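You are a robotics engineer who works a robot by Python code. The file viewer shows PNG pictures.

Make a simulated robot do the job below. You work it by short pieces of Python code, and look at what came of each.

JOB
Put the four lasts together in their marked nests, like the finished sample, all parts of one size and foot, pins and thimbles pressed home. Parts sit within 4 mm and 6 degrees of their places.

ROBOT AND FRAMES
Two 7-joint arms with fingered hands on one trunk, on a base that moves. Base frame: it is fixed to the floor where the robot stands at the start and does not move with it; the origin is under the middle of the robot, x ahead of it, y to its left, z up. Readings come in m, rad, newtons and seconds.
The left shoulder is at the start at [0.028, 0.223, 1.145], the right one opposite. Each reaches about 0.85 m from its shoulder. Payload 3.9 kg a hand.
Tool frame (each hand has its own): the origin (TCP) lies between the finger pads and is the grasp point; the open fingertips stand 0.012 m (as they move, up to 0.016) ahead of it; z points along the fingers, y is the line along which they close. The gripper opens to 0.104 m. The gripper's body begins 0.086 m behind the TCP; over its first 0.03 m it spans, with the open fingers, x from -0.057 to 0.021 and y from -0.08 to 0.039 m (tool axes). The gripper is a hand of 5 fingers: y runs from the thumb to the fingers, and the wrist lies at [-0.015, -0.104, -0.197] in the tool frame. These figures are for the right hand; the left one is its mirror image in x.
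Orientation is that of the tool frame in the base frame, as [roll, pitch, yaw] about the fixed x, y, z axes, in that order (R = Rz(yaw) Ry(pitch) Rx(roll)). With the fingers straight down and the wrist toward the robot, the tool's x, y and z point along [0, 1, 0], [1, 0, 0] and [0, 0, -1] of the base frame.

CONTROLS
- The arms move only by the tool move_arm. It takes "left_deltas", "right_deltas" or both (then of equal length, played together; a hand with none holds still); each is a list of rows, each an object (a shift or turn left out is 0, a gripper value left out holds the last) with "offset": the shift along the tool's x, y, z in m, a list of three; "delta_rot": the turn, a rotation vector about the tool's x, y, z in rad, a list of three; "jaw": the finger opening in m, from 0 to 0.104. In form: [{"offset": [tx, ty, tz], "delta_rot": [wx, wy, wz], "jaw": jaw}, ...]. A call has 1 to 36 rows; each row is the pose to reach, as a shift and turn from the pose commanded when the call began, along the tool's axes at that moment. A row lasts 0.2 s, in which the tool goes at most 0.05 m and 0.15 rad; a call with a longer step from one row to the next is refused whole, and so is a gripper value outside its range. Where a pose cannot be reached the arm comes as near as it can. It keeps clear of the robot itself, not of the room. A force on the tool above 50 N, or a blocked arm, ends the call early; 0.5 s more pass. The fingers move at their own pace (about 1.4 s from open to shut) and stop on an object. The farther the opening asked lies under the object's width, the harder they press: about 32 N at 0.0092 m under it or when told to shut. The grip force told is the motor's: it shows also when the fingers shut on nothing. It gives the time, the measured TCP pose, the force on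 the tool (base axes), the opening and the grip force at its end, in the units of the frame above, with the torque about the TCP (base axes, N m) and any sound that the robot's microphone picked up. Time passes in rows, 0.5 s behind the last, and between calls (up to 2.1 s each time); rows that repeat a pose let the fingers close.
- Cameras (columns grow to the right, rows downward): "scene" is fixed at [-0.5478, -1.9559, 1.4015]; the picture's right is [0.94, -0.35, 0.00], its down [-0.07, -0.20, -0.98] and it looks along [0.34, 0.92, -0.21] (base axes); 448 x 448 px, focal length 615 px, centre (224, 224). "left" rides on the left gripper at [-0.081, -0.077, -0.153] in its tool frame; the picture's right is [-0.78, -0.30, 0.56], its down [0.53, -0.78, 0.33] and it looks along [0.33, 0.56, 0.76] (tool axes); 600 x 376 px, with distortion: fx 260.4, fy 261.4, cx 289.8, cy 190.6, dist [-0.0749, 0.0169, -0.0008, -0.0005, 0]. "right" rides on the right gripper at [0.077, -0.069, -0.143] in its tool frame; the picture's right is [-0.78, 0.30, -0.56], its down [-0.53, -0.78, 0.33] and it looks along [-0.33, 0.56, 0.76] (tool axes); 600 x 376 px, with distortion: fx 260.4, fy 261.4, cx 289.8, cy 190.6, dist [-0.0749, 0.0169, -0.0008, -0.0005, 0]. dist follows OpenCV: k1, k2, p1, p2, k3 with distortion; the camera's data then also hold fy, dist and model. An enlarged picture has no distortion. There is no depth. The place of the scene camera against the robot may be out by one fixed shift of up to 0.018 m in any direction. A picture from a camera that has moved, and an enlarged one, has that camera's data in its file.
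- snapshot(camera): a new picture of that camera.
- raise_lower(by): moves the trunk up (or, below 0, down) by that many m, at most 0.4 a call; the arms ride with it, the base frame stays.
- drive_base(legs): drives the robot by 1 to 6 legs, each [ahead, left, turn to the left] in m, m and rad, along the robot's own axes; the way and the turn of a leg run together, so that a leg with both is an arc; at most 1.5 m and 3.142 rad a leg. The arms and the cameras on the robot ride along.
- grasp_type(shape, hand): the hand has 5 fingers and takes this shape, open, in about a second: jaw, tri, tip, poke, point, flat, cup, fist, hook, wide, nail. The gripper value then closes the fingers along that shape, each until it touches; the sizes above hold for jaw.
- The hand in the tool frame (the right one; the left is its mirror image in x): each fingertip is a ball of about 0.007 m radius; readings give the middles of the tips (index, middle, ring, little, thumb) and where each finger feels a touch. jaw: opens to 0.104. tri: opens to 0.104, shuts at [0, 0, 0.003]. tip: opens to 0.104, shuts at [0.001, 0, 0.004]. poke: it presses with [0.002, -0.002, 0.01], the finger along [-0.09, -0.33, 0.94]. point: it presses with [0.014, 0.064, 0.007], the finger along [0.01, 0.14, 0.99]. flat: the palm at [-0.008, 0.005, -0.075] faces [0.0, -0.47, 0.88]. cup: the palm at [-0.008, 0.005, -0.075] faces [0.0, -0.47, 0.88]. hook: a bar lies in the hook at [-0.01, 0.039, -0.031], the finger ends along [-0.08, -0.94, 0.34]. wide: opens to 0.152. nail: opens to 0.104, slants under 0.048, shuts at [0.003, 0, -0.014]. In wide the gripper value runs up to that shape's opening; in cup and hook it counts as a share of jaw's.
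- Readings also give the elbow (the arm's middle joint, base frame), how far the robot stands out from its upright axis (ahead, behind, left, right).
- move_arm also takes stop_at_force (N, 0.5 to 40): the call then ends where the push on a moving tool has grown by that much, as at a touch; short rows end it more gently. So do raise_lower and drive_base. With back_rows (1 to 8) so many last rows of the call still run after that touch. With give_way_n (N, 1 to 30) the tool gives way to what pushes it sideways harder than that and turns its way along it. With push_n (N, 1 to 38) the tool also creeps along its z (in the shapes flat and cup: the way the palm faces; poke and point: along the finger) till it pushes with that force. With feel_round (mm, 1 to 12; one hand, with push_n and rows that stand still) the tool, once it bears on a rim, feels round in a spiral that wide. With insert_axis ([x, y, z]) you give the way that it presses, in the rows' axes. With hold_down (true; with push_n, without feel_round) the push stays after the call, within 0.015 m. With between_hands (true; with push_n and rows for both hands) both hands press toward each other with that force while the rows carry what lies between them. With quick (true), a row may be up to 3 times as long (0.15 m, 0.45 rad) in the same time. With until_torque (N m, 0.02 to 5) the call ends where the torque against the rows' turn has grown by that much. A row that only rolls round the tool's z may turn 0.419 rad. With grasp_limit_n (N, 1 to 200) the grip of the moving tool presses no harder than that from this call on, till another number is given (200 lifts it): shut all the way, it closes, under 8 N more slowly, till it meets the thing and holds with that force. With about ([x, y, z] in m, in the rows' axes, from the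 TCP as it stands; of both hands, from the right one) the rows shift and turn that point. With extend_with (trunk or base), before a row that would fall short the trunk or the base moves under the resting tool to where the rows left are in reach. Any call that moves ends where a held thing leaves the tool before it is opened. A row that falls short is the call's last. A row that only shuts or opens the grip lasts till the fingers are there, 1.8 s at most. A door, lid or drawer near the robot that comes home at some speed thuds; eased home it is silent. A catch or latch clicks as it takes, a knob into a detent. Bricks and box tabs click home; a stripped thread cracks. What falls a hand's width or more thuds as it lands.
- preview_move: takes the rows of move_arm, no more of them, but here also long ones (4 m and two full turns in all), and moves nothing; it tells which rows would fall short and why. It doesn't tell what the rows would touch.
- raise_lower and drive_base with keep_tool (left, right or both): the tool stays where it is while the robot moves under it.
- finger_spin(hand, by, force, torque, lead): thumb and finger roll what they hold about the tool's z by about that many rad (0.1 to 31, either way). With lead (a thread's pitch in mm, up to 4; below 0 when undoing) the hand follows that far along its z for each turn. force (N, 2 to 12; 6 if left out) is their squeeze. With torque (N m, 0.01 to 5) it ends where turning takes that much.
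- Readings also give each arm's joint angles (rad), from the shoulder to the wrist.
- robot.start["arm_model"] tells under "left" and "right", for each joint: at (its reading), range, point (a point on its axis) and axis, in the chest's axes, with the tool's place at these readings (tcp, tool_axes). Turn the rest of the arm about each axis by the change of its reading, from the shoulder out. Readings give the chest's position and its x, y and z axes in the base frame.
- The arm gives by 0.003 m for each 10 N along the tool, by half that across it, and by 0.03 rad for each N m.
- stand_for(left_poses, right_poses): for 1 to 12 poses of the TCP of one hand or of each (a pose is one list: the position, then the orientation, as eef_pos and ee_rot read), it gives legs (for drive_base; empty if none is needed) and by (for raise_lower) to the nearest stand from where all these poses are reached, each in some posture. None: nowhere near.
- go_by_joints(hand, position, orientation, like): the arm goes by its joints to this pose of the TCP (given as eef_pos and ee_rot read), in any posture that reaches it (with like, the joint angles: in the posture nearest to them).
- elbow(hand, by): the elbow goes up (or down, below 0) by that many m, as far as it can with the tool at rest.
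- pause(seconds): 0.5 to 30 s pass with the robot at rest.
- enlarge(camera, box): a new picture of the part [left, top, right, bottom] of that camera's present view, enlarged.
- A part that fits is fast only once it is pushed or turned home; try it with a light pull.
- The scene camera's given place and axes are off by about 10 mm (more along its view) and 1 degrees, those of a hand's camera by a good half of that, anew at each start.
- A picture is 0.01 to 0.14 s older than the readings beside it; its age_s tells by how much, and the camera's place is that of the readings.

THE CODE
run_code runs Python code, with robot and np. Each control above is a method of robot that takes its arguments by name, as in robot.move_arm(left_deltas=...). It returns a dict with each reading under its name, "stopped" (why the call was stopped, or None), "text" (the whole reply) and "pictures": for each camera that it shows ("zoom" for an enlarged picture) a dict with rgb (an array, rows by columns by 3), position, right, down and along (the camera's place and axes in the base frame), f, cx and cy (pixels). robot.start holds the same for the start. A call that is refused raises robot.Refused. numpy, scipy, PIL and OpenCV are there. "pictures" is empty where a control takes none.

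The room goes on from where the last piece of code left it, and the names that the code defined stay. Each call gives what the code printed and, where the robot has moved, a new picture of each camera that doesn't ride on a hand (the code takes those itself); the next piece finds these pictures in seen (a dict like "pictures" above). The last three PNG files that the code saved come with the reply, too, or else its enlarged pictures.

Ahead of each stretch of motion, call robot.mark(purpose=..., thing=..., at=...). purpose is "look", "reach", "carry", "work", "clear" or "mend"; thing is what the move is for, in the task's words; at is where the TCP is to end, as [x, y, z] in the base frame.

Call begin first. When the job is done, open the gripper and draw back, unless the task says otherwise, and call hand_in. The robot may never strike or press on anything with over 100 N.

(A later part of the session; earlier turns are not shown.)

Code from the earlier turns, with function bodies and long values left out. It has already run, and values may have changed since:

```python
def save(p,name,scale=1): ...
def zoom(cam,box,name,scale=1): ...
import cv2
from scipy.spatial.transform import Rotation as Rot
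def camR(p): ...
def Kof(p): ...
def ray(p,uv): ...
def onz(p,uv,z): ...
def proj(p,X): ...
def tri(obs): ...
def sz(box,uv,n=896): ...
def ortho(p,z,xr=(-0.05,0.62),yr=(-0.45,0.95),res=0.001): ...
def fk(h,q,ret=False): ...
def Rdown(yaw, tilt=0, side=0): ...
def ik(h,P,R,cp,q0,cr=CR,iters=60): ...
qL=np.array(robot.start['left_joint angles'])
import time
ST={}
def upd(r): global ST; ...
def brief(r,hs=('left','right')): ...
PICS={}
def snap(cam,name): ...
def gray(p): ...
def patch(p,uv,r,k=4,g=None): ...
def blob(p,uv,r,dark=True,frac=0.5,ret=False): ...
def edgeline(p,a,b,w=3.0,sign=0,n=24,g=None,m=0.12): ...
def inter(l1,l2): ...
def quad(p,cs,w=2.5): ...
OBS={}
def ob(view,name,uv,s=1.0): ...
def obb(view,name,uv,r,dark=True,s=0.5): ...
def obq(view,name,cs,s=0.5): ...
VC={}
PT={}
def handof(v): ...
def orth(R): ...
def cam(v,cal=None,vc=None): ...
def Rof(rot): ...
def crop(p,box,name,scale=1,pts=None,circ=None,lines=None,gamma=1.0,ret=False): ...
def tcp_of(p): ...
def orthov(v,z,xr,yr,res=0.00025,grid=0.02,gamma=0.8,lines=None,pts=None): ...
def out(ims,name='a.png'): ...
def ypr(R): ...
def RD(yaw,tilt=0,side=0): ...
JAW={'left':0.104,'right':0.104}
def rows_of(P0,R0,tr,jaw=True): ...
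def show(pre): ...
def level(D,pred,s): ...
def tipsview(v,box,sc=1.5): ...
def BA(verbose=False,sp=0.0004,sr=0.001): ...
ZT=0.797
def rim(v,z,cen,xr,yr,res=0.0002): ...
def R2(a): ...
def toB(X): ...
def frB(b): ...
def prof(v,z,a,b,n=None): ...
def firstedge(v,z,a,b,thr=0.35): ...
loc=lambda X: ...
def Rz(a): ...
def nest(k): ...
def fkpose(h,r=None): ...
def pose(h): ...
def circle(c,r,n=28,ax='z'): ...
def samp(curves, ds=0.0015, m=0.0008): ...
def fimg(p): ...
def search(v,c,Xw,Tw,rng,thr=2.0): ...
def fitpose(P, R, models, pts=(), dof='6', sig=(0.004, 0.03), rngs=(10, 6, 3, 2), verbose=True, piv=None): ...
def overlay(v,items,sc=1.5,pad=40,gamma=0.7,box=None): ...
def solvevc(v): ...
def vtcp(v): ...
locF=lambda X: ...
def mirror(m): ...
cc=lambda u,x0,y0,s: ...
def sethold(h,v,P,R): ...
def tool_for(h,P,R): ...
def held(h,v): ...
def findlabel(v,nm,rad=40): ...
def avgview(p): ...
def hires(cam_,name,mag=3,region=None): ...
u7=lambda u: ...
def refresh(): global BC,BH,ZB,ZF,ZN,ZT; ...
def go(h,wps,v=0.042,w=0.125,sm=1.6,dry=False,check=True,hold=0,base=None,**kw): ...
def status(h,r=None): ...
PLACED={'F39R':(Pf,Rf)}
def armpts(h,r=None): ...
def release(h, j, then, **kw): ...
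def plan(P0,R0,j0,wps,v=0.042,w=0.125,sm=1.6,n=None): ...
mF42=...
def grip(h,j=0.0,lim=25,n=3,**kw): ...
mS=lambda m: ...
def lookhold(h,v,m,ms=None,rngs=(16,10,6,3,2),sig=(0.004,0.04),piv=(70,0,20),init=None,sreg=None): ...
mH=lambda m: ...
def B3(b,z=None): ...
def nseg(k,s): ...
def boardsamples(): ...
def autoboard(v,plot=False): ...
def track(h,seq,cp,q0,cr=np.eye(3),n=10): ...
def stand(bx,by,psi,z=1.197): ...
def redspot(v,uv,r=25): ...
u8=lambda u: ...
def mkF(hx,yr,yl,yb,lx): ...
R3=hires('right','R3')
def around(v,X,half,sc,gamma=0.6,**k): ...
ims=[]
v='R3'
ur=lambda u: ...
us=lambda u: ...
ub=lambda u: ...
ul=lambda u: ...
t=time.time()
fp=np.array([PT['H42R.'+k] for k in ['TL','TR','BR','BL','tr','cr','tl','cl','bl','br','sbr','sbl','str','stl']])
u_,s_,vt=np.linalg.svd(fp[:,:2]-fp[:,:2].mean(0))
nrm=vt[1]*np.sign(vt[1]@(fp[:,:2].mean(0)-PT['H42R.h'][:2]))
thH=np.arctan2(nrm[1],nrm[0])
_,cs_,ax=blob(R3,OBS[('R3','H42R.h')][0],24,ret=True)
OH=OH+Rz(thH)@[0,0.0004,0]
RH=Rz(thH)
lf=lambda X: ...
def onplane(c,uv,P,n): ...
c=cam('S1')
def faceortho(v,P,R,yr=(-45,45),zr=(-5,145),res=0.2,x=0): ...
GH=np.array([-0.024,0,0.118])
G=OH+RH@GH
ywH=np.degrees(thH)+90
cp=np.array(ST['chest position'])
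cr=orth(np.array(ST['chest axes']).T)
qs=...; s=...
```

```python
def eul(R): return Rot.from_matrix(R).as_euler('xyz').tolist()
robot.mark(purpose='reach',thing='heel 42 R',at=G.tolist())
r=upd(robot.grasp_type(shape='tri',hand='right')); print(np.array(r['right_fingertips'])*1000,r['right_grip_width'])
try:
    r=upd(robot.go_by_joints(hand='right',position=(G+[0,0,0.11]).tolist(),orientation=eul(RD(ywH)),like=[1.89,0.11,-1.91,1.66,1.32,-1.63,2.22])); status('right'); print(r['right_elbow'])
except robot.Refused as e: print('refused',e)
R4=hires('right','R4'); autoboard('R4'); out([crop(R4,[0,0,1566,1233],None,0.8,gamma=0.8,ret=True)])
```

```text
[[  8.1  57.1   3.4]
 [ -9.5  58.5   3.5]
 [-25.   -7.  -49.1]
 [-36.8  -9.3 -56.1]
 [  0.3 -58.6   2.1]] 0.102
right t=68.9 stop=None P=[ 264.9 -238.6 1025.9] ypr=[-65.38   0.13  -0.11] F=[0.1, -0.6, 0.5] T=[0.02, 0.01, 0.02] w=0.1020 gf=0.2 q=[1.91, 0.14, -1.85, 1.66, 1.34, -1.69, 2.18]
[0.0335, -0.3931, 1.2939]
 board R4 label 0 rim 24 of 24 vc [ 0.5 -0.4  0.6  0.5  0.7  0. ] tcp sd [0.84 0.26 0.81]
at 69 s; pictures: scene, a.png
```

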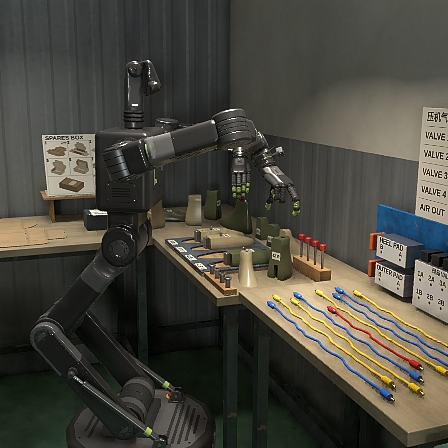

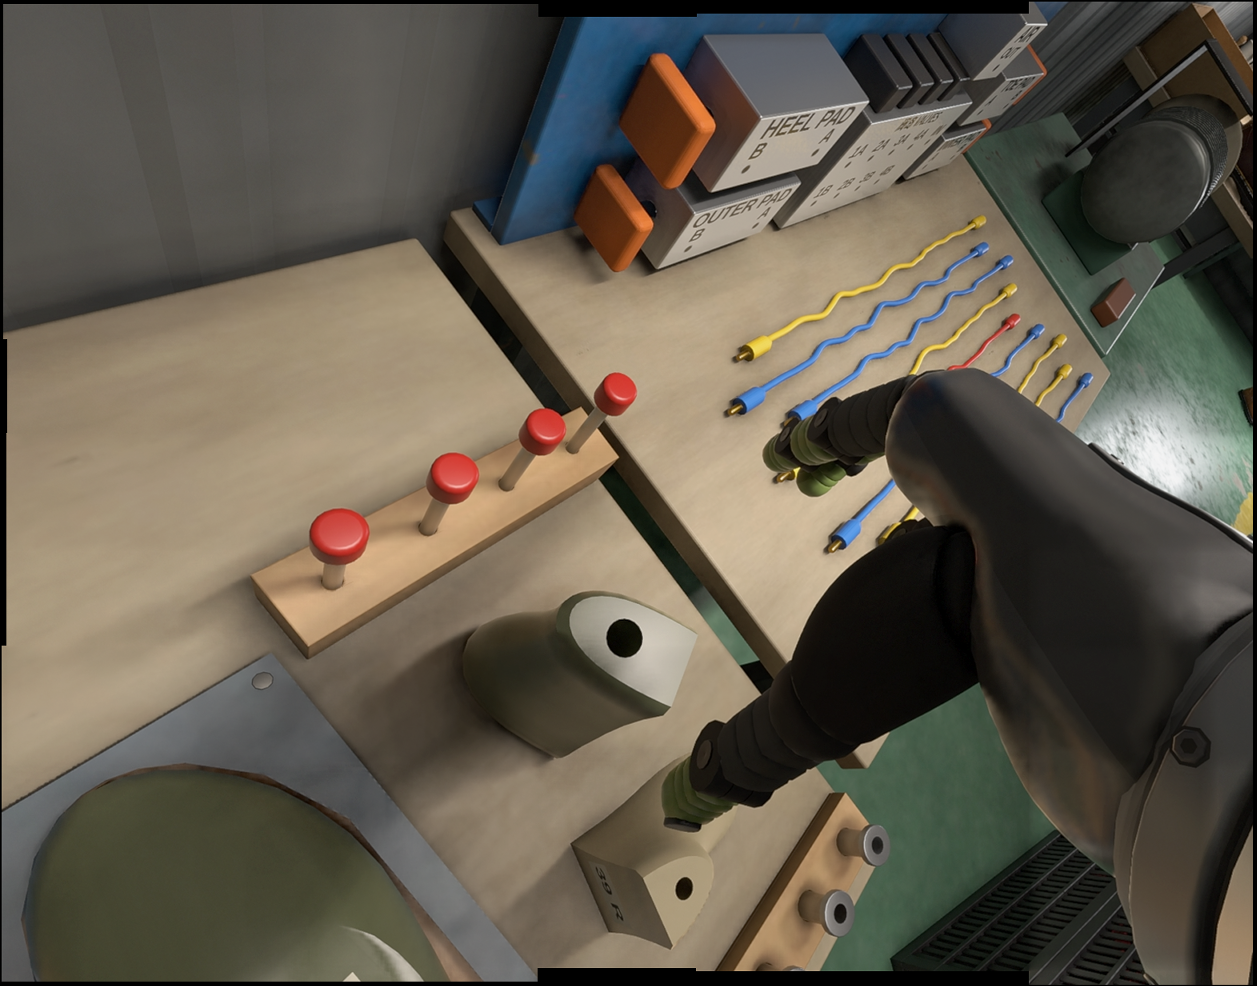

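```python
v='R4'; u0=lambda u:cc(u,0,0,0.8)
obb(v,'H42R.h',u0((624,637)),23); obb(v,'B39R.h',u0((684,887)),13)
for n,u in [('boltFR',(262,681)),('H42R.tr',(671,706)),('H42R.tl',(697,635)),('th4',(877,845)),('th3',(840,913)),('H42R.bl',(555,758))]: ob(v,n,u0(u),1.5)
for n,u in [('pin1',(340,529)),('pin2',(455,472)),('pin3',(545,426)),('pin4',(618,389))]: ob(v,n,u0(u),2.5)
BA(False,sp=0.0007,sr=0.0012); refresh(); ZN=ZT+0.0098; show(('th','H42R.h')); print(VC['R4']*1000,VC['R3']*1000)
HT=135.2
def mkH(s,hx,lat):
    # s: size factor against 42; lat: -1 for a right foot (wider side at -y)
    top=np.array([(0,17.2),(-15,17.3),(-23,17),(-31,16.3),(-41,14.2),(-50,10.2),(-56,4.8),(-57.8,0)])*s
    def side(sg):
        w=[20.1,20.9,22.0,24.7]+([28.8,32.6,34.6] if sg==lat else [28.1,31.2,33.0]); return [(0,sg*a*s,z) for a,z in zip(w,[130.6,111,92,66,40.5,19,5.5])]
    return dict(hole=circle((hx,0,HT),8.15),front=[(0,-17*s,HT),(0,17*s,HT)],topl=[(x,y,HT) for x,y in top[:5]],topr=[(x,-y,HT) for x,y in top[:5]],back=[(x,y,HT) for x,y in top[4:]]+[(x,-y,HT) for x,y in top[4:-1][::-1]],
      sl=side(1),sr=side(-1),label=[(0.3,-17,90.4),(0.3,17,90.4),(0.3,17,66.2),(0.3,-17,66.2),(0.3,-17,90.4)],slot=[(0,-7.7,0.5),(0,-7.7,48.2),(0,7.7,48.2),(0,7.7,0.5)],botl=[(0,8,0.3),(0,31*s,0.3)],botr=[(0,-8,0.3),(0,-31*s,0.3)])
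MH={'42R':mkH(1,-31.5,-1),'42L':mkH(1,-31.5,1),'39R':mkH(260/280,-31.5*260/280,-1),'39L':mkH(260/280,-31.5*260/280,1)}
sel=lambda m,ks:[m[k] for k in ks.split()]
m=MH['42R']
PH,RH=fitpose(OH,RH,{'R4':sel(m,'hole front topl topr sr'),'R3':sel(m,'hole front topl topr label slot botr botl'),'S1':sel(m,'hole front sr sl label slot')},dof='xyt',rngs=(6,3,2))
out([overlay('R4',[(PH,RH,list(m.values()))],2),overlay('R3',[(PH,RH,list(m.values()))],2)])
```

```text
left rot [12.   1.  -3.5] cam in tool [ -83.3  -83.9 -154.4] sd [0.4 0.4 0.7] [0.9 0.9 0.9]
right rot [ 6.9  1.8 11.9] cam in tool [  82.8  -87.1 -161.5] sd [0.7 0.8 0.8] [1.9 1.7 1.3]
cost 101.3 n 395
board [0.1924 0.0879] 0.02 ZB 0.8163 ZT 0.7989 labels [[-0.1503, 0.1724], [-0.1503, 0.0575], [-0.1503, -0.0576], [-0.1504, -0.1726]]
H42R.h [ 271.1 -236.3  934. ]; th1 [  49.9 -180.   848. ]; th2 [  50.  -228.2  848.2]; th3 [  50.3 -276.   848.5]; th4 [  50.5 -323.9  848.4]
[ 0.8559 -0.3446  0.172   0.5303  0.5252  0.6659] [ 0.1032 -0.1488  0.061   0.0401  0.0728 -0.137 ]
 pose [ 242.6 -249.6  799.1] rpy [  -0.     -0.   -155.03] sd [0.04 0.05 0.  ] [0.   0.   0.13]
   R4 0:28/28(0.1) 1:22/22(0.5) 2:26/26(-0.2) 3:26/26(0.3) 4:58/82(-0.1)
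   R3 0:28/28(-0.3) 1:22/22(0.1) 2:26/26(-0.3) 3:26/26(0.2) 4:76/76(0.0) 5:64/72(0.3) 6:15/15(0.1) 7:15/15(-0.0)
   S1 0:28/28(0.2) 1:22/22(-0.6) 2:62/82(-0.5) 3:50/82(-0.4) 4:76/76(0.0) 5:70/72(0.2)
at 69 s; pictures: a.png
```

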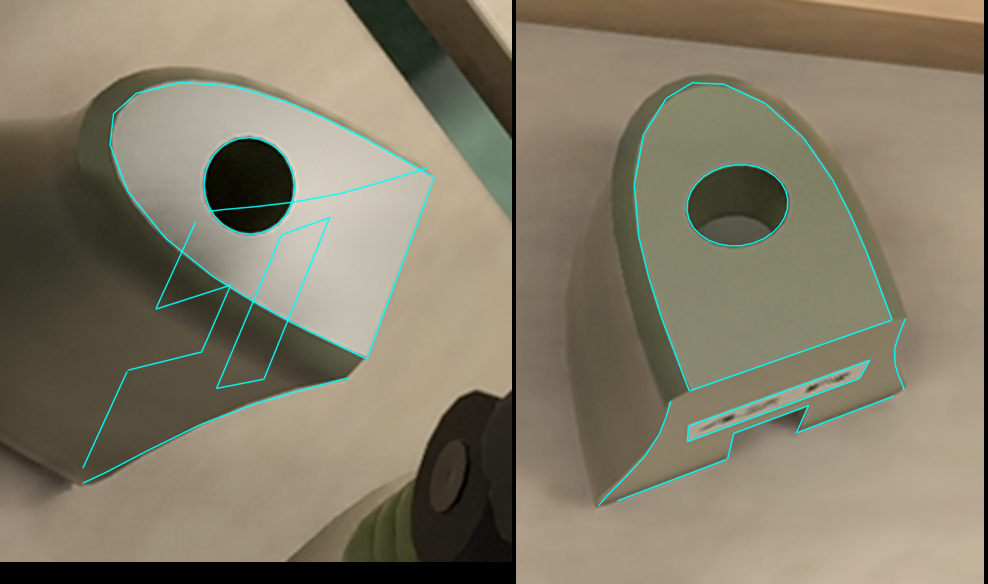

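```python
GH=np.array([-0.0215,0,0.120]); G=PH+RH@GH; ywH=np.degrees(np.arctan2(RH[1,0],RH[0,0]))+90
r=go('right',[(G+[0,0,0.035],RD(ywH),0.062,0.03),(G,None,None,0.015)],base='R4')
if r['stopped'] is None and np.linalg.norm(r['right_wrist_force'])<3: r=grip('right',n=4)
R5=hires('right','R5'); autoboard('R5'); S6=hires('scene','S6',6,[240,210,315,290])
P5,R5r=fitpose(PH,RH,{'R5':sel(m,'hole front topl topr sr'),'S6':sel(m,'label slot botl botr')},rngs=(14,8,4,2),sig=(0.003,0.02),piv=(-20,0,60)); sethold('right','R5',P5,R5r)
out([overlay('R5',[(P5,R5r,sel(m,'hole front topl topr sr back botr'))],1,pad=150),overlay('S6',[(P5,R5r,list(m.values()))],1.6,pad=80)])
```

```text
right t=70.7 stop=None P=[ 263.4 -240.   918.8] ypr=[-65.05  -0.26   0.13] F=[0.5, 0.4, -0.4] T=[-0.01, -0.04, -0.03] w=0.0614 gf=0.0 q=[1.74, 0.09, -2.0, 1.65, 1.18, -1.57, 2.3]
   err mm [ 1.3  0.6 -0.4] deg [-0.18 -0.23 -0.02]
right t=72.8 stop=None P=[ 263.5 -239.4  919. ] ypr=[-64.96  -0.08   0.07] F=[0.7, 0.6, 0.6] T=[0.03, 0.0, -0.01] w=0.0317 gf=25.7 q=[1.74, 0.09, -1.99, 1.65, 1.18, -1.57, 2.3]
   right_mean force: [0.29, -0.36, 0.09] | right_touch: [[0.0096, 0.0186, 0.0051], [-0.009, 0.0212, 0.0041], -, -, [0.0008, -0.0222, 0.0037]]
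   tips [[9.8, 23.2, 4.1], [-9.2, 24.9, 4.1], [-25.3, -7.7, -61.5], [-36.4, -7.7, -68.5], [0.5, -26.1, 3.5]]
 board R5 label 0 rim 13 of 13 vc [ 0.7 -0.5  0.7  0.5  0.6 -0.1] tcp sd [0.84 0.18 0.81]
 pose [ 242.6 -249.   798.8] rpy [  -0.14   -0.13 -154.12] sd [0.17 0.38 0.1 ] [0.3  0.13 0.35]
   R5 0:24/28(-0.4) 1:0/22(0.0) 2:18/26(-0.1) 3:11/26(0.5) 4:29/82(0.9)
   S6 0:76/76(-0.2) 1:71/72(0.0) 2:15/15(0.0) 3:15/15(-0.2)
 hold [-22.6  -1.4 120.3]
at 73 s; pictures: scene, a.png
```

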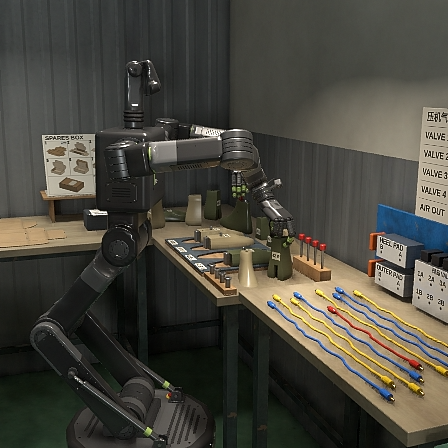

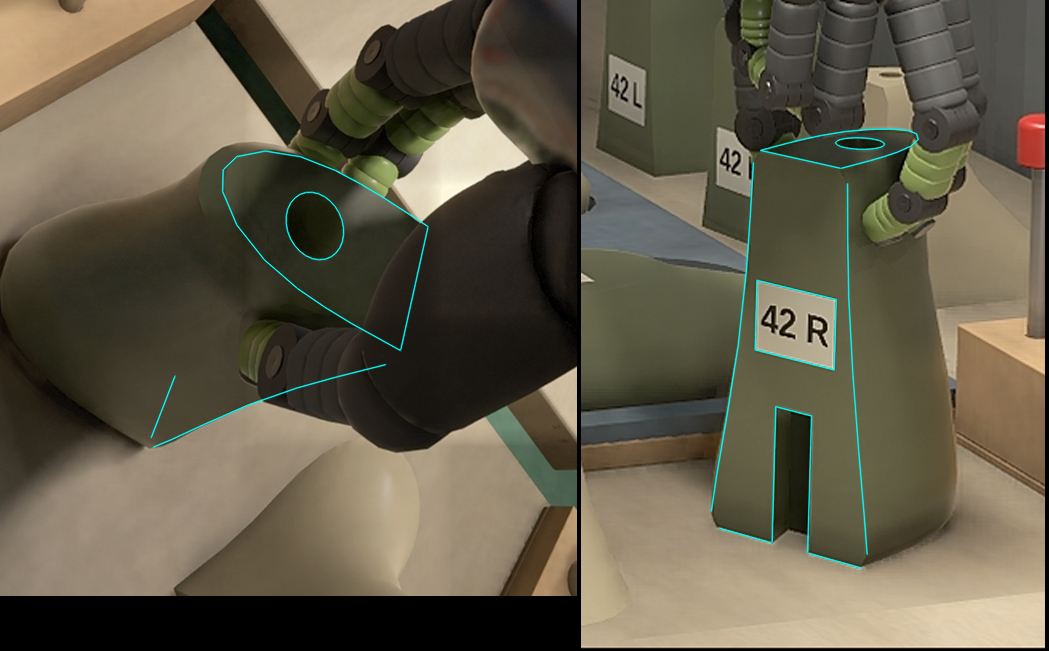

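```python
mFtop=lambda m:[m[0],m[1],m[2],m[6],m[7]]
S7=hires('scene','S7',6,[185,215,260,290])
PF,RF=fitpose(*PLACED['F42R'],{'R4':[[(88.9,-18,46.5),(88.9,-12,46.5)]],'L16':[mF42[0],mF42[1],mF42[2],mF42[5],mF42[6]],'S7':mS(mF42)},dof='xyt',rngs=(5,3,2)); print(PLACED['F42R'][0])
Ph=PF+RF@[-0.001,0,0]; Tp,Tr=tool_for('right',Ph,RF); print(Tp,ypr(Tr))
robot.mark(purpose='carry',thing='heel 42 R onto its forepart',at=Tp.tolist())
P,R=pose('right')
wps=[(P+[0,0,0.035],None,None,0.02),(P+[-0.005,0.005,0.085],None,None,0.035),((0.20,-0.16,1.035),RD(10),None),(np.r_[Tp[:2],1.02],Tr,None),(Tp+[0,0,0.058],None,None,0.015)]
r=go('right',wps,w=0.135); print(ST['right_elbow'])
R6=hires('right','R6'); autoboard('R6'); S8=hires('scene','S8',6,[185,195,260,290]); L17=hires('left','L17',5,[150,40,400,200]); autoboard('L17')
P6,R6r=held('right','R6'); mm=list(m.values())
out([overlay('R6',[(P6,R6r,sel(m,'hole front topl topr sr back botr')),(PF,RF,mF42)],0.8,pad=150),overlay('S8',[(P6,R6r,mm),(PF,RF,mF42)],1.5,pad=60),overlay('L17',[(P6,R6r,mm),(PF,RF,mF42)],1.2,pad=40)])
```

```text
pose [143.5 -83.4 809.3] rpy [0.03 0.11 0.04] sd [0.11 0.42 0.  ] [0.   0.   0.36]
   R4 0:2/3(-0.5)
   L16 0:21/28(0.8) 1:36/37(-0.3) 2:23/23(0.1) 3:28/30(-0.1) 4:13/13(0.5)
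   S7 0:28/28(0.3) 1:37/37(0.4) 2:13/13(-0.8)
[ 0.1439 -0.0835  0.8093]
[ 0.1205 -0.0823  0.9297] [89.1872 -0.2902  0.264 ]
right t=78.5 stop=None P=[119.8 -82.9 986.5] ypr=[88.95 -0.25  0.37] F=[0.6, 0.2, -3.9] T=[-0.02, 0.0, -0.01] w=0.0309 gf=24.4 q=[1.67, 0.38, -1.68, 2.0, 1.9, -0.87, -0.5]
   right_touch: [[0.0076, 0.0191, 0.0055], [-0.0096, 0.0189, 0.0036], -, -, [0.0001, -0.0223, 0.0037]]
   err mm [-0.7 -0.7 -1.2] deg [-0.04  0.11 -0.24]
[-0.0019, -0.4611, 1.2177]
 board R6 label 375 rim 149 of 526 vc [-1.3 -0.8 -1.1  0.5 -0.2 -0.1] tcp sd [0.19 0.15 0.34]
 board L17 label 195 rim 175 of 371 vc [-0.5  0.3 -0.4 -1.2 -0.8  0.5] tcp sd [0.35 0.24 0.43]
at 79 s; pictures: scene, a.png
```

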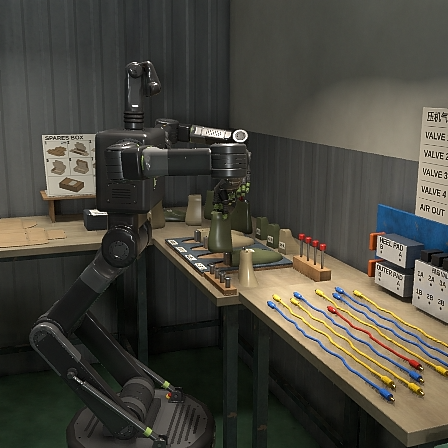

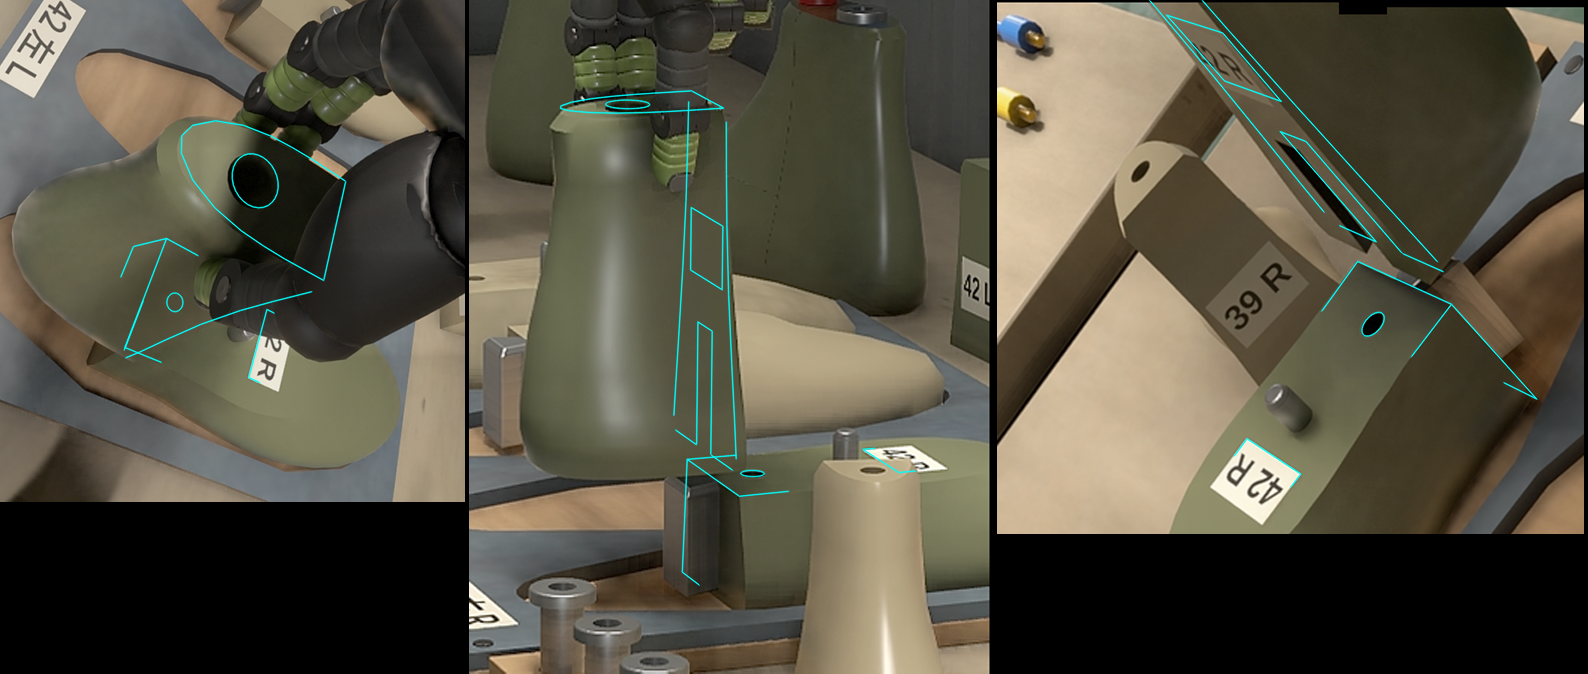

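```python
def score(P,R,models,tol=1.0):
    s=0;n=0
    for v,mm_ in models.items():
        X,T,W,ID=samp(mm_); c=cam(v); q,nn,ok=search(v,c,P+X@R.T,T@R.T,2); e=((proj(c,P+X@R.T)-q)*nn).sum(1); s+=(ok*np.exp(-0.5*(e/tol*1.5)**2)).sum(); n+=len(X)
    return s/n
def multifit(P,R,models,piv,trials=14,spread=(0.0012,0.0012,0.0015,0.012,0.035,0.02),sig=(0.003,0.04),rngs=(8,5,3,2),seed=0):
    rs=np.random.RandomState(seed); best=(-1,None); pv=np.array(piv)/1000
    for k in range(trials):
        d=rs.randn(6)*spread*(k>0); Pb,Rb=(P,R) if (k<trials*0.6 or best[1] is None) else best[1]
        if k>=trials*0.6: d*=0.4
        Rn=Rb@Rot.from_rotvec(d[3:]).as_matrix(); Pn_=Pb+Rb@(pv+d[:3])-Rn@pv
        a=fitpose(Pn_,Rn,models,sig=sig,rngs=rngs,verbose=False,piv=piv); s=score(*a,models)
        if s>best[0]: best=(s,a)
    print(' score %.2f'%best[0]); return fitpose(*best[1],models,sig=sig,rngs=(2,2),piv=piv)
L17=hires('left','L17',5,[150,10,400,200]); autoboard('L17')
Mx={'R6':sel(m,'hole topr back sr'),'S8':sel(m,'hole sr'),'L17':sel(m,'label slot sr sl botr front')}
t=time.time(); P6,R6r=multifit(*held('right','R6'),Mx,(-21,0,116)); print(time.time()-t)
def rel(Pa,Ra,Pb,Rb): return (Rb.T@(Pa-Pb)*1000).round(1),Rot.from_matrix(Rb.T@Ra).as_euler('xyz',degrees=True).round(2)
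print('heel vs fore',rel(P6,R6r,PF,RF))
out([overlay('R6',[(P6,R6r,sel(m,'hole front topl topr sr back botr'))],0.8,pad=120),overlay('S8',[(P6,R6r,sel(m,'hole sr'))],1.5,pad=60),overlay('L17',[(P6,R6r,mm)],1.4,pad=40)])
```

```text
board L17 label 198 rim 177 of 376 vc [-0.5  0.4 -0.3 -1.  -0.7  0.4] tcp sd [0.35 0.23 0.42]
 score 0.64
 pose [144.6 -84.9 866.6] rpy [ 0.22 -2.11 -1.08] sd [0.05 0.1  0.1 ] [0.17 0.05 0.09]
   R6 0:15/28(-0.5) 1:13/26(0.1) 2:10/28(-1.0) 3:3/82(-0.8)
   S8 0:28/28(-0.0) 1:72/82(0.0)
   L17 0:52/76(-0.1) 1:63/72(-0.3) 2:80/82(-0.2) 3:77/82(-0.2) 4:15/15(-0.1) 5:22/22(0.1)
3.3766393661499023
heel vs fore (array([ 0.9, -1.5, 57.3]), array([ 0.19, -2.22, -1.12]))
at 79 s; pictures: a.png
```

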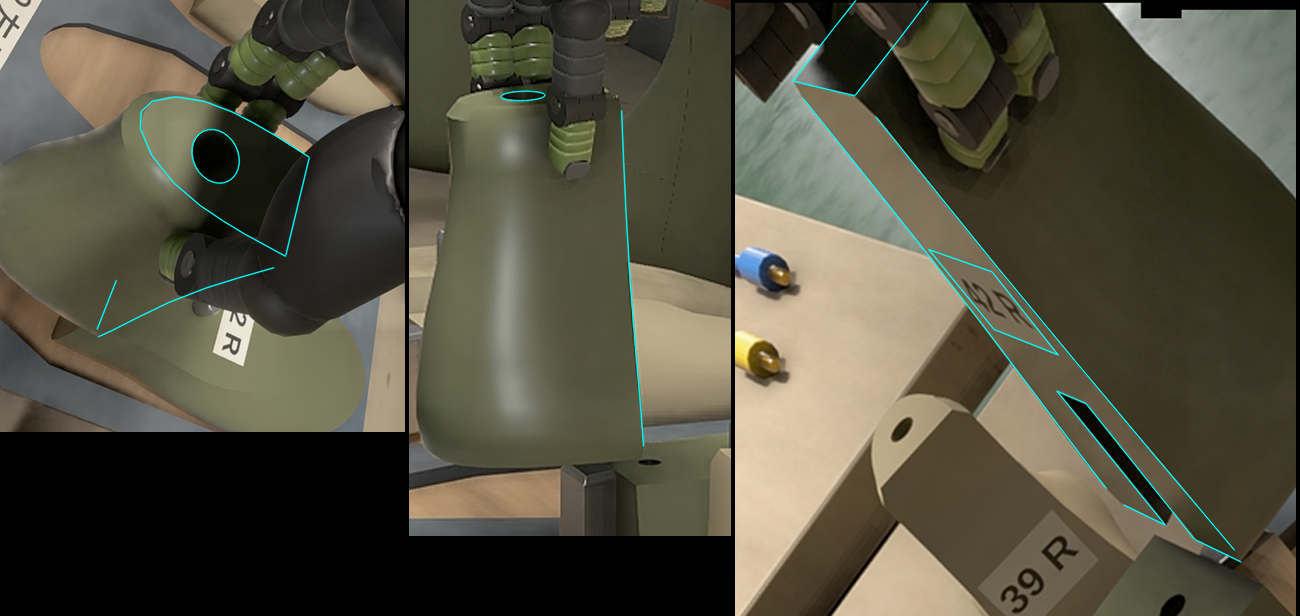

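```python
sethold('right','R6',P6,R6r); RF=Rz(np.arctan2(RF[1,0],RF[0,0])); Ph=PF+RF@[-0.001,0,0]; Tp,Tr=tool_for('right',Ph,RF)
robot.mark(purpose='work',thing='heel 42 R down the dovetail',at=Tp.tolist())
r=go('right',[(Tp+[0,0,0.053],Tr,None,0.004),(Tp+[0,0,0.050],None,None,0.002),(Tp+[0,0,0.038],None,None,0.003),(Tp+[0,0,-0.002],None,None,0.005)],w=0.02,base='R6',stop_at_force=7)
def lookheel(tag):
    global P6,R6r
    hires('right','R'+tag); autoboard('R'+tag); hires('scene','S'+tag,6,[185,195,260,290]); hires('left','L'+tag,5,[150,10,400,200]); autoboard('L'+tag)
    Mx={'R'+tag:sel(m,'hole topr back'),'S'+tag:sel(m,'hole sr'),'L'+tag:sel(m,'label sr sl front')}
    P6,R6r=multifit(*held('right','R'+tag),Mx,(-21,0,116)); print('heel vs fore',rel(P6,R6r,PF,RF))
    out([overlay('S'+tag,[(P6,R6r,sel(m,'hole sr')),(PF,RF,mS(mF42))],1.6,pad=70),overlay('L'+tag,[(P6,R6r,sel(m,'label front hole')),(PF,RF,mF42[:1])],1.4,pad=130)])
lookheel('18')
```

```text
hold [-27.5  -1.8 120.1]
right t=80.9 stop=stopped in row 9 (right hand): the force on the tool changed by as much as was asked; the commanded pose now lies on the row's line, as far along as the tool got P=[122.4 -80.5 974.1] ypr=[89.94  0.06  2.21] F=[0.0, -1.1, -4.1] T=[0.01, -0.02, -0.01] w=0.0302 gf=25.1 q=[1.63, 0.35, -1.69, 1.95, 1.91, -0.89, -0.55]
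   right_touch: [[0.0085, 0.0194, 0.0054], [-0.0083, 0.0202, 0.0047], -, -, [-0.0006, -0.0229, 0.0045]] | stopped in row 9 (right hand): the force on the tool changed by as much as was asked; the commanded pose now lies on the row's line, as far along as the tool got
   err mm [ 2.1  1.2 45.7] deg [-0.11 -0.29 -0.12]
 board R18 label 375 rim 150 of 525 vc [-1.3 -0.4 -1.3  0.3 -0.2  0.1] tcp sd [0.17 0.14 0.33]
 board L18 label 198 rim 171 of 369 vc [-0.   0.4 -0.2 -0.8 -0.1  0.5] tcp sd [0.35 0.23 0.42]
 score 0.77
 pose [143.2 -83.2 853.2] rpy [-0.42 -0.22  0.95] sd [0.06 0.14 0.11] [0.3  0.09 0.1 ]
   R18 0:17/28(-0.3) 1:13/26(0.0) 2:7/28(-1.4)
   S18 0:28/28(0.1) 1:73/82(-0.0)
   L18 0:74/76(-0.1) 1:82/82(-0.1) 2:79/82(-0.2) 3:20/22(0.1)
heel vs fore (array([-0.3,  0.2, 43.9]), array([-0.42, -0.22,  0.91]))
at 81 s; pictures: scene, a.png
```

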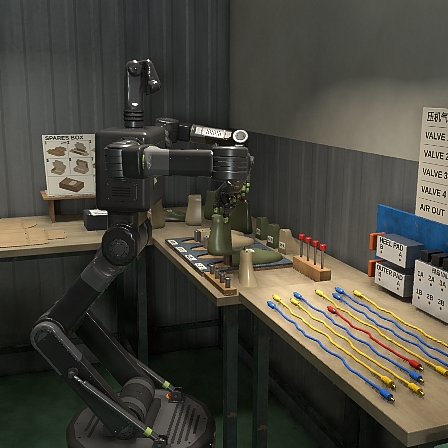

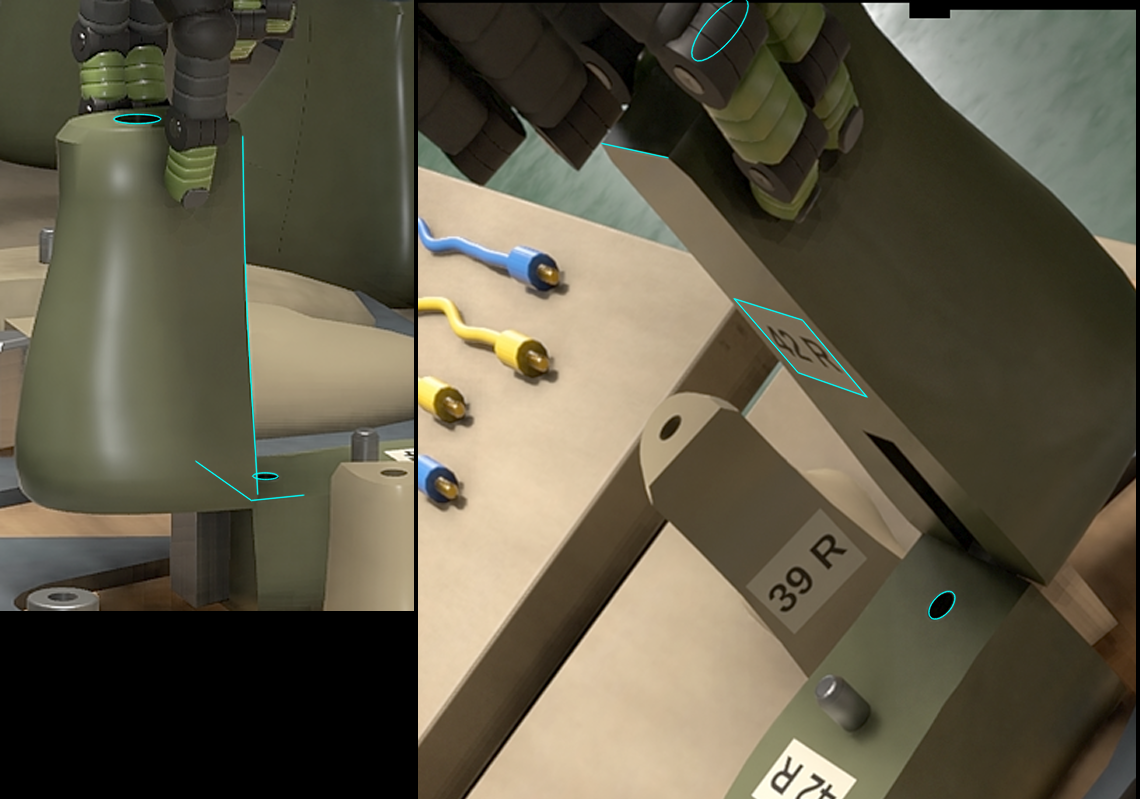

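```python
sethold('right','R18',P6,R6r); Ph=PF+RF@[-0.0008,0,0]; Tp,Tr=tool_for('right',Ph,RF)
r=go('right',[(Tp+[0,0,0.040],Tr,None,0.003),(Tp+[0,0,-0.002],None,None,0.005)],w=0.02,base='R18',stop_at_force=10)
lookheel('19')
```

```text
hold [-27.2  -1.8 120.4]
right t=83.7 stop=None P=[121.9 -81.7 930.3] ypr=[89.39 -0.52  2.46] F=[0.0, 0.4, -1.8] T=[-0.04, -0.04, 0.02] w=0.0302 gf=24.7 q=[1.54, 0.35, -1.74, 1.93, 1.83, -0.84, -0.57]
   right_touch: [[0.0091, 0.0191, 0.0049], [-0.0101, 0.0207, 0.0052], -, -, [0.0005, -0.0217, 0.0043]]
   err mm [1.1 0.3 1.5] deg [0.13 0.   0.36]
 board R19 label 375 rim 145 of 524 vc [-1.1 -0.1 -1.1  0.7  0.3 -0.2] tcp sd [0.13 0.13 0.31]
 board L19 label 192 rim 171 of 363 vc [ 0.1  0.1 -0.2 -0.4  0.2  1.2] tcp sd [0.35 0.23 0.42]
 score 0.70
 pose [143.3 -85.  808.9] rpy [-0.38 -0.14 -1.31] sd [0.06 0.16 0.14] [0.35 0.11 0.12]
   R19 0:18/28(-0.4) 1:11/26(0.0) 2:10/28(-1.2)
   S19 0:28/28(0.0) 1:79/82(-0.0)
   L19 0:73/76(-0.1) 1:60/82(-0.1) 2:54/82(-0.2) 3:18/22(0.0)
heel vs fore (array([-0.3, -1.6, -0.4]), array([-0.38, -0.14, -1.35]))
at 84 s; pictures: scene, a.png
```

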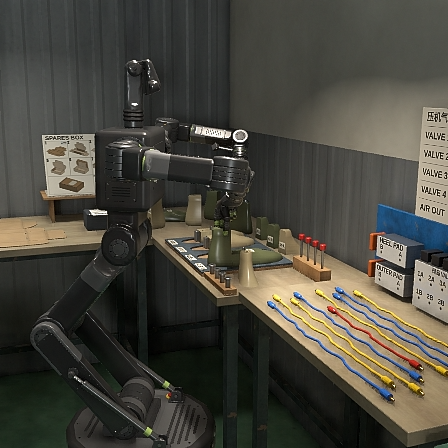

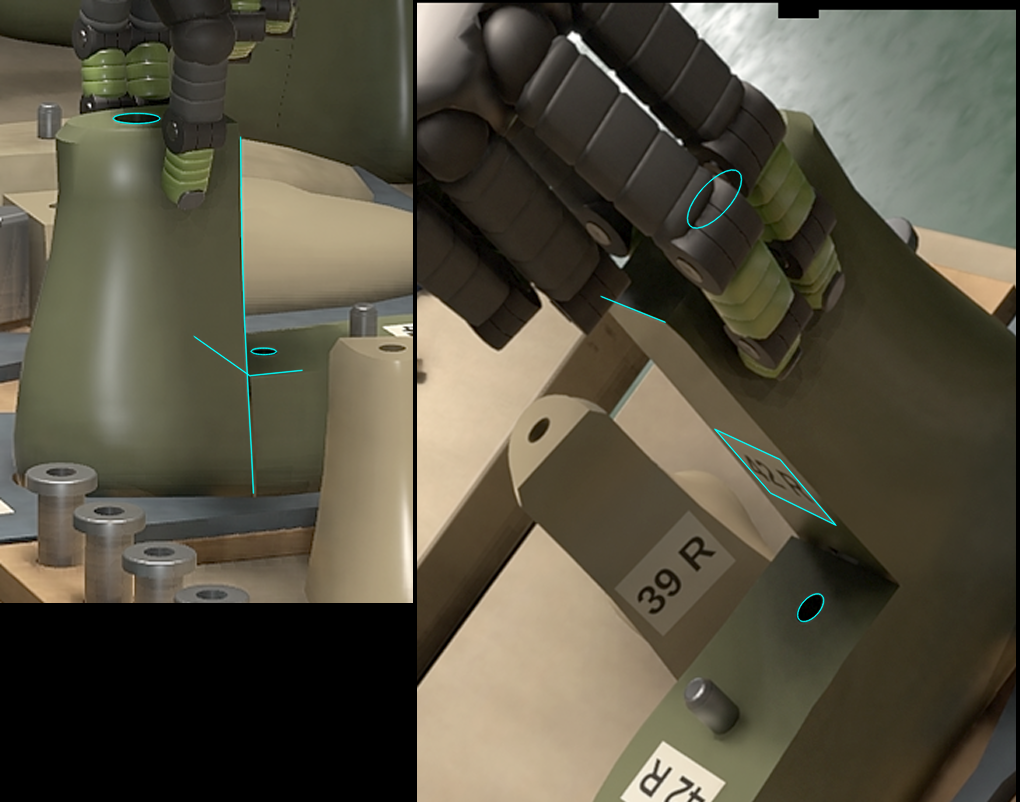

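```python
P,R=pose('right')
robot.mark(purpose='clear',thing='heel 42 R',at=[0.2,-0.36,1.1])
def taskm(h,seq,cp,cr,q0=None,n=6):
    q0=qL if q0 is None else q0
    a0=np.array((list(seq[0][1:])+[0,0])[:3],float); q,e,m,el=ik(h,seq[0][0],RD(*a0),cp,q0,cr,50); 
    if e>0.002: return -e
    mm=m
    for a,b in zip(seq[:-1],seq[1:]):
        aa=np.array((list(a[1:])+[0,0])[:3],float); bb=np.array((list(b[1:])+[0,0])[:3],float)
        for s in np.linspace(0,1,n+1)[1:]:
            q,e,m,el=ik(h,np.array(a[0])*(1-s)+np.array(b[0])*s,RD(*(aa*(1-s)+bb*s)),cp,q,cr,20); mm=min(mm,m)
            if e>0.002: return -e
    return mm
T={'F42L':[((0.22,0.03,0.835),-90),((0.155,0.73,0.822),-90)],'H42Lpick':[((0.3,0.4,1.0),-110),((0.362,0.692,0.92),-138)],'H42Lplace':[((0.3,0.4,1.0),-110),((0.122,0.03,0.93),-90)],'H39L':[((0.127,0.26,0.93),-90),((0.245,0.605,0.92),-75)],
   'H39R':[((0.127,0.145,0.93),-90),((0.25,0.35,1.03),0),((0.05,0.6,1.02),99),((0.05,0.6,0.92),99)]}
t=time.time()
for st in [(-0.05,0.13,0),(-0.05,0.13,-10),(-0.12,0.14,0),(-0.17,0.13,0),(-0.17,0.13,15),(-0.22,0.13,15),(-0.22,0.13,30),(-0.17,0.05,20),(-0.22,0.05,0),(-0.22,0.05,20),(-0.27,0.05,0),(-0.27,0.12,10),(-0.17,-0.03,10),(-0.25,-0.03,0)]:
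    cp,cr=stand(*st); print(st,{k:round(taskm('left',s,cp,cr),2) for k,s in T.items()})
print(time.time()-t)
```

```text
(-0.05, 0.13, 0) {'F42L': np.float64(0.23), 'H42Lpick': np.float64(-0.03), 'H42Lplace': np.float64(0.11), 'H39L': np.float64(-0.08), 'H39R': np.float64(-0.04)}
(-0.05, 0.13, -10) {'F42L': np.float64(0.12), 'H42Lpick': np.float64(-0.01), 'H42Lplace': np.float64(-0.02), 'H39L': np.float64(-0.15), 'H39R': np.float64(-0.1)}
(-0.12, 0.14, 0) {'F42L': np.float64(0.45), 'H42Lpick': np.float64(-0.03), 'H42Lplace': np.float64(0.34), 'H39L': np.float64(0.07), 'H39R': np.float64(-0.01)}
(-0.17, 0.13, 0) {'F42L': np.float64(0.33), 'H42Lpick': np.float64(-0.03), 'H42Lplace': np.float64(0.32), 'H39L': np.float64(0.24), 'H39R': np.float64(-0.01)}
(-0.17, 0.13, 15) {'F42L': np.float64(-0.01), 'H42Lpick': np.float64(-0.01), 'H42Lplace': np.float64(0.27), 'H39L': np.float64(0.46), 'H39R': np.float64(-0.0)}
(-0.22, 0.13, 15) {'F42L': np.float64(-0.04), 'H42Lpick': np.float64(-0.03), 'H42Lplace': np.float64(0.13), 'H39L': np.float64(0.4), 'H39R': np.float64(0.06)}
(-0.22, 0.13, 30) {'F42L': np.float64(-0.08), 'H42Lpick': np.float64(-0.05), 'H42Lplace': np.float64(-0.05), 'H39L': np.float64(-0.04), 'H39R': np.float64(0.21)}
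(-0.17, 0.05, 20) {'F42L': np.float64(-0.0), 'H42Lpick': np.float64(-0.02), 'H42Lplace': np.float64(0.08), 'H39L': np.float64(-0.02), 'H39R': np.float64(0.09)}
(-0.22, 0.05, 0) {'F42L': np.float64(-0.07), 'H42Lpick': np.float64(-0.03), 'H42Lplace': np.float64(0.16), 'H39L': np.float64(0.28), 'H39R': np.float64(0.17)}
(-0.22, 0.05, 20) {'F42L': np.float64(-0.03), 'H42Lpick': np.float64(-0.04), 'H42Lplace': np.float64(-0.04), 'H39L': np.float64(-0.0), 'H39R': np.float64(0.13)}
(-0.27, 0.05, 0) {'F42L': np.float64(-0.02), 'H42Lpick': np.float64(-0.01), 'H42Lplace': np.float64(-0.01), 'H39L': np.float64(-0.03), 'H39R': np.float64(0.05)}
(-0.27, 0.12, 10) {'F42L': np.float64(-0.07), 'H42Lpick': np.float64(-0.03), 'H42Lplace': np.float64(-0.03), 'H39L': np.float64(-0.02), 'H39R': np.float64(0.05)}
(-0.17, -0.03, 10) {'F42L': np.float64(-0.04), 'H42Lpick': np.float64(-0.03), 'H42Lplace': np.float64(0.04), 'H39L': np.float64(-0.04), 'H39R': np.float64(0.26)}
(-0.25, -0.03, 0) {'F42L': np.float64(-0.06), 'H42Lpick': np.float64(-0.02), 'H42Lplace': np.float64(-0.02), 'H39L': np.float64(-0.02), 'H39R': np.float64(0.31)}
8.6430823802948
at 84 s; pictures: none, as the robot has not moved
```

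```python
PLACED['H42R']=(P6,R6r)
r=release('right',0.06,[(P+[0,0,0.05],None,None,0.025),(P+[0.01,-0.06,0.10],RD(87),None),((0.145,-0.49,1.03),RD(70),None)])
b=ST['robot x, y, heading']; 
def legto(x,y,psi):
    b=ST['robot x, y, heading']; d=np.radians(psi)-b[2]; v=R2(-b[2]-d/2)@(np.array([x,y])-b[:2]); v=v/(np.sinc(d/2/np.pi)); return [float(v[0]),float(v[1]),float(d)]
robot.mark(purpose='reach',thing='heel 39 R',at=[0.05,0.6,0.92])
r=upd(robot.drive_base(legs=[legto(-0.22,-0.02,0)])); status('left'); status('right'); print(r['robot x, y, heading'])
cp=np.array(ST['chest position']); cr=orth(np.array(ST['chest axes']).T); q0=np.array(ST['left_joint angles']); P,R=pose('left')
for via in [(0.2,0.5,1.02),(0.15,0.55,1.02),(0.25,0.45,1.02)]:
    print(track('left',[(P,ypr(R)[0]),(via,0),((0.05,0.6,1.0),99),((0.05,0.6,0.92),99)],cp,q0,cr)[0])
R7=hires('right','R7'); autoboard('R7'); out([crop(R7,[0,0,1300,1233],None,0.7,gamma=0.8,ret=True)])
```

```text
right t=88.2 stop=None P=[ 144.7 -490.8 1028.5] ypr=[70.04  0.24  0.29] F=[-0.6, -0.3, 0.1] T=[0.0, 0.03, 0.01] w=0.0612 gf=0.1 q=[1.64, 0.99, -1.56, 1.37, 2.2, -1.45, -1.3]
   err mm [-0.3 -0.8 -1.5] elbow [-0.1755, -0.5547, 1.2045]
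left t=90.1 stop=None P=[ 75.  425.2 998.5] ypr=[-86.12  -0.33  -0.11] F=[0.1, -0.5, -0.4] T=[0.04, -0.02, 0.03] w=0.0867 gf=0.1 q=[0.71, 1.72, -0.81, 1.74, 2.32, -1.39, -1.55]
right t=90.1 stop=None P=[ 256.5 -308.1 1028.4] ypr=[95.52  0.39  0.31] F=[-0.5, 0.3, 0.0] T=[0.04, -0.02, -0.02] w=0.0612 gf=0.1 q=[1.64, 0.99, -1.56, 1.37, 2.2, -1.45, -1.3]
[-0.2189, -0.0258, 0.003]
0.56/1.23 0.56/1.21 0.48/1.27 0.52/1.27
0.56/1.23 0.55/1.24 0.44/1.26 0.48/1.27
0.56/1.23 0.58/1.17 0.48/1.28 0.52/1.27
 board R7 label 330 rim 140 of 471 vc [-0.4 -0.9 -0.6  0.5  0.4 -0.5] tcp sd [0.33 0.34 0.56]
at 90 s; pictures: scene, a.png
```

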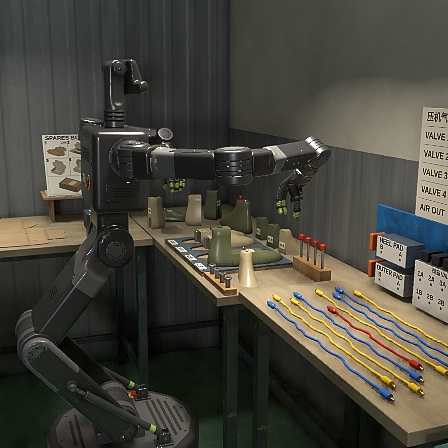

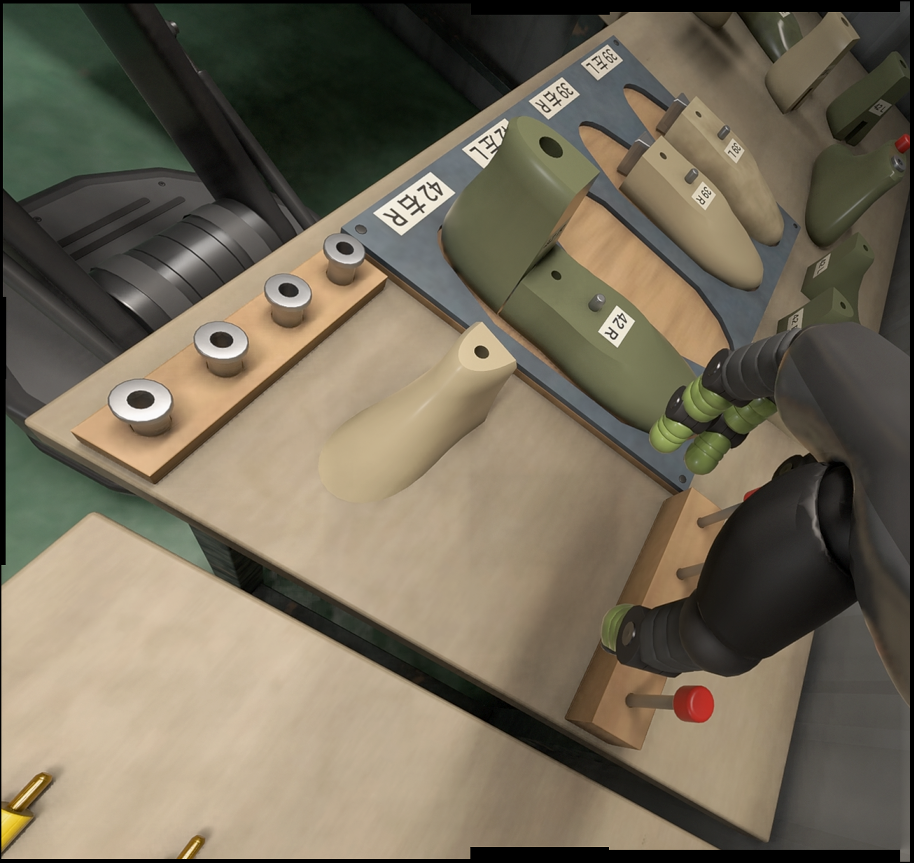

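```python
u7=lambda u:cc(u,0,0,0.7); v='R7'
for n,u,rr in [('th1',(345,248),10),('th2',(288,289),13),('th3',(222,340),16),('th4',(140,399),19),('B39R.h',(482,352),10)]: obb(v,n,u7(u),rr)
ob(v,'boltNR',u7((361,229)),1.5); ob(v,'boltFR',u7((682,478)),1.5)
for nm in ('N39R.','N42R.','N39L.'):
    q=findlabel(v,nm)
    if q is not None:
        for k,u in zip(['TL','TR','BR','BL'],q): ob(v,nm+k,u,0.5)
r=upd(robot.grasp_type(shape='tri',hand='left')); JAW['left']=0.104
m=MH['39R']; thH=np.radians(189); RH=Rz(thH); PH=np.r_[0.0595,0.599,ZT]+RH@[0.02925,0,0]; G=PH+RH@[-0.020,0,0.120]
r=go('left',[((0.16,0.52,1.02),RD(0),None),(G+[0,0,0.085],RD(99),0.062)],w=0.135); print(ST['left_elbow'])
L20=hires('left','L20'); autoboard('L20'); out([overlay('L20',[(PH,RH,sel(m,'hole front topl topr sl back botl'))],0.8,box=[400,0,1966,1233])])
```

```text
rows 26 preview: left hand would fall short: row 25, 26 (row 25: joint 3, 6 at its end (1 is at the shoulder); short by 0.004 m and 2.199 rad; another posture of the arm reaches the last pose; with extend_with the robot looks for a place from which the rows are in reach)
Traceback (most recent call last):
  File "code67", line 11, in <module>
    r=go('left',[((0.16,0.52,1.02),RD(0),None),(G+[0,0,0.085],RD(99),0.062)],w=0.135); print(ST['left_elbow'])
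  File "code33", line 13, in go
    if not ok: raise Exception('preview failed')
               ^^^^^^^^^^^^^^^^^^^^^^^^^^^^^^^^^
Exception: preview failed
at 91 s; pictures: scene
```

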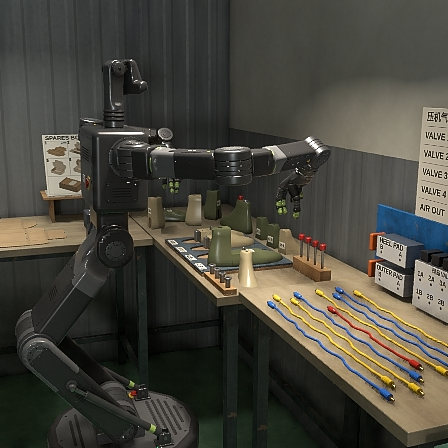

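```python
def rows_of(P0,R0,tr,jaw=True):
    rows=[]; last=np.zeros(3)
    for P,R,j in tr:
        rv=Rot.from_matrix(R0.T@R).as_rotvec(); n=np.linalg.norm(rv)
        if n>1e-6:
            alt=rv*(1-2*np.pi/n)
            if np.linalg.norm(alt-last)<np.linalg.norm(rv-last): rv=alt
        last=rv; d={'offset':(R0.T@(P-P0)).tolist(),'delta_rot':rv.tolist()}
        if jaw: d['jaw']=float(np.clip(j,0,0.104))
        rows.append(d)
    return rows
r=go('left',[((0.16,0.52,1.02),RD(0),None),(G+[0,0,0.085],RD(99),0.062)],w=0.135); print(ST['left_elbow'])
L20=hires('left','L20'); autoboard('L20'); out([overlay('L20',[(PH,RH,sel(m,'hole front topl topr sl back botl'))],0.8,box=[400,0,1966,1233])])
```

```text
left t=97.2 stop=None P=[  50.9  599.  1003.9] ypr=[99.12  0.08  0.08] F=[0.7, -0.3, -0.4] T=[0.02, 0.0, 0.0] w=0.0618 gf=0.0 q=[0.62, 1.87, -0.8, 1.95, 1.13, -1.55, 1.98]
   err mm [ 0.5  1.5 -0. ] deg [-0.09  0.06  0.12]
[-0.2435, 0.5156, 1.2762]
 board L20 label 0 rim 0 of 0 vc [0. 0. 0. 0. 0. 0.] tcp sd [0.83 0.83 0.81]
at 97 s; pictures: scene, a.png
```

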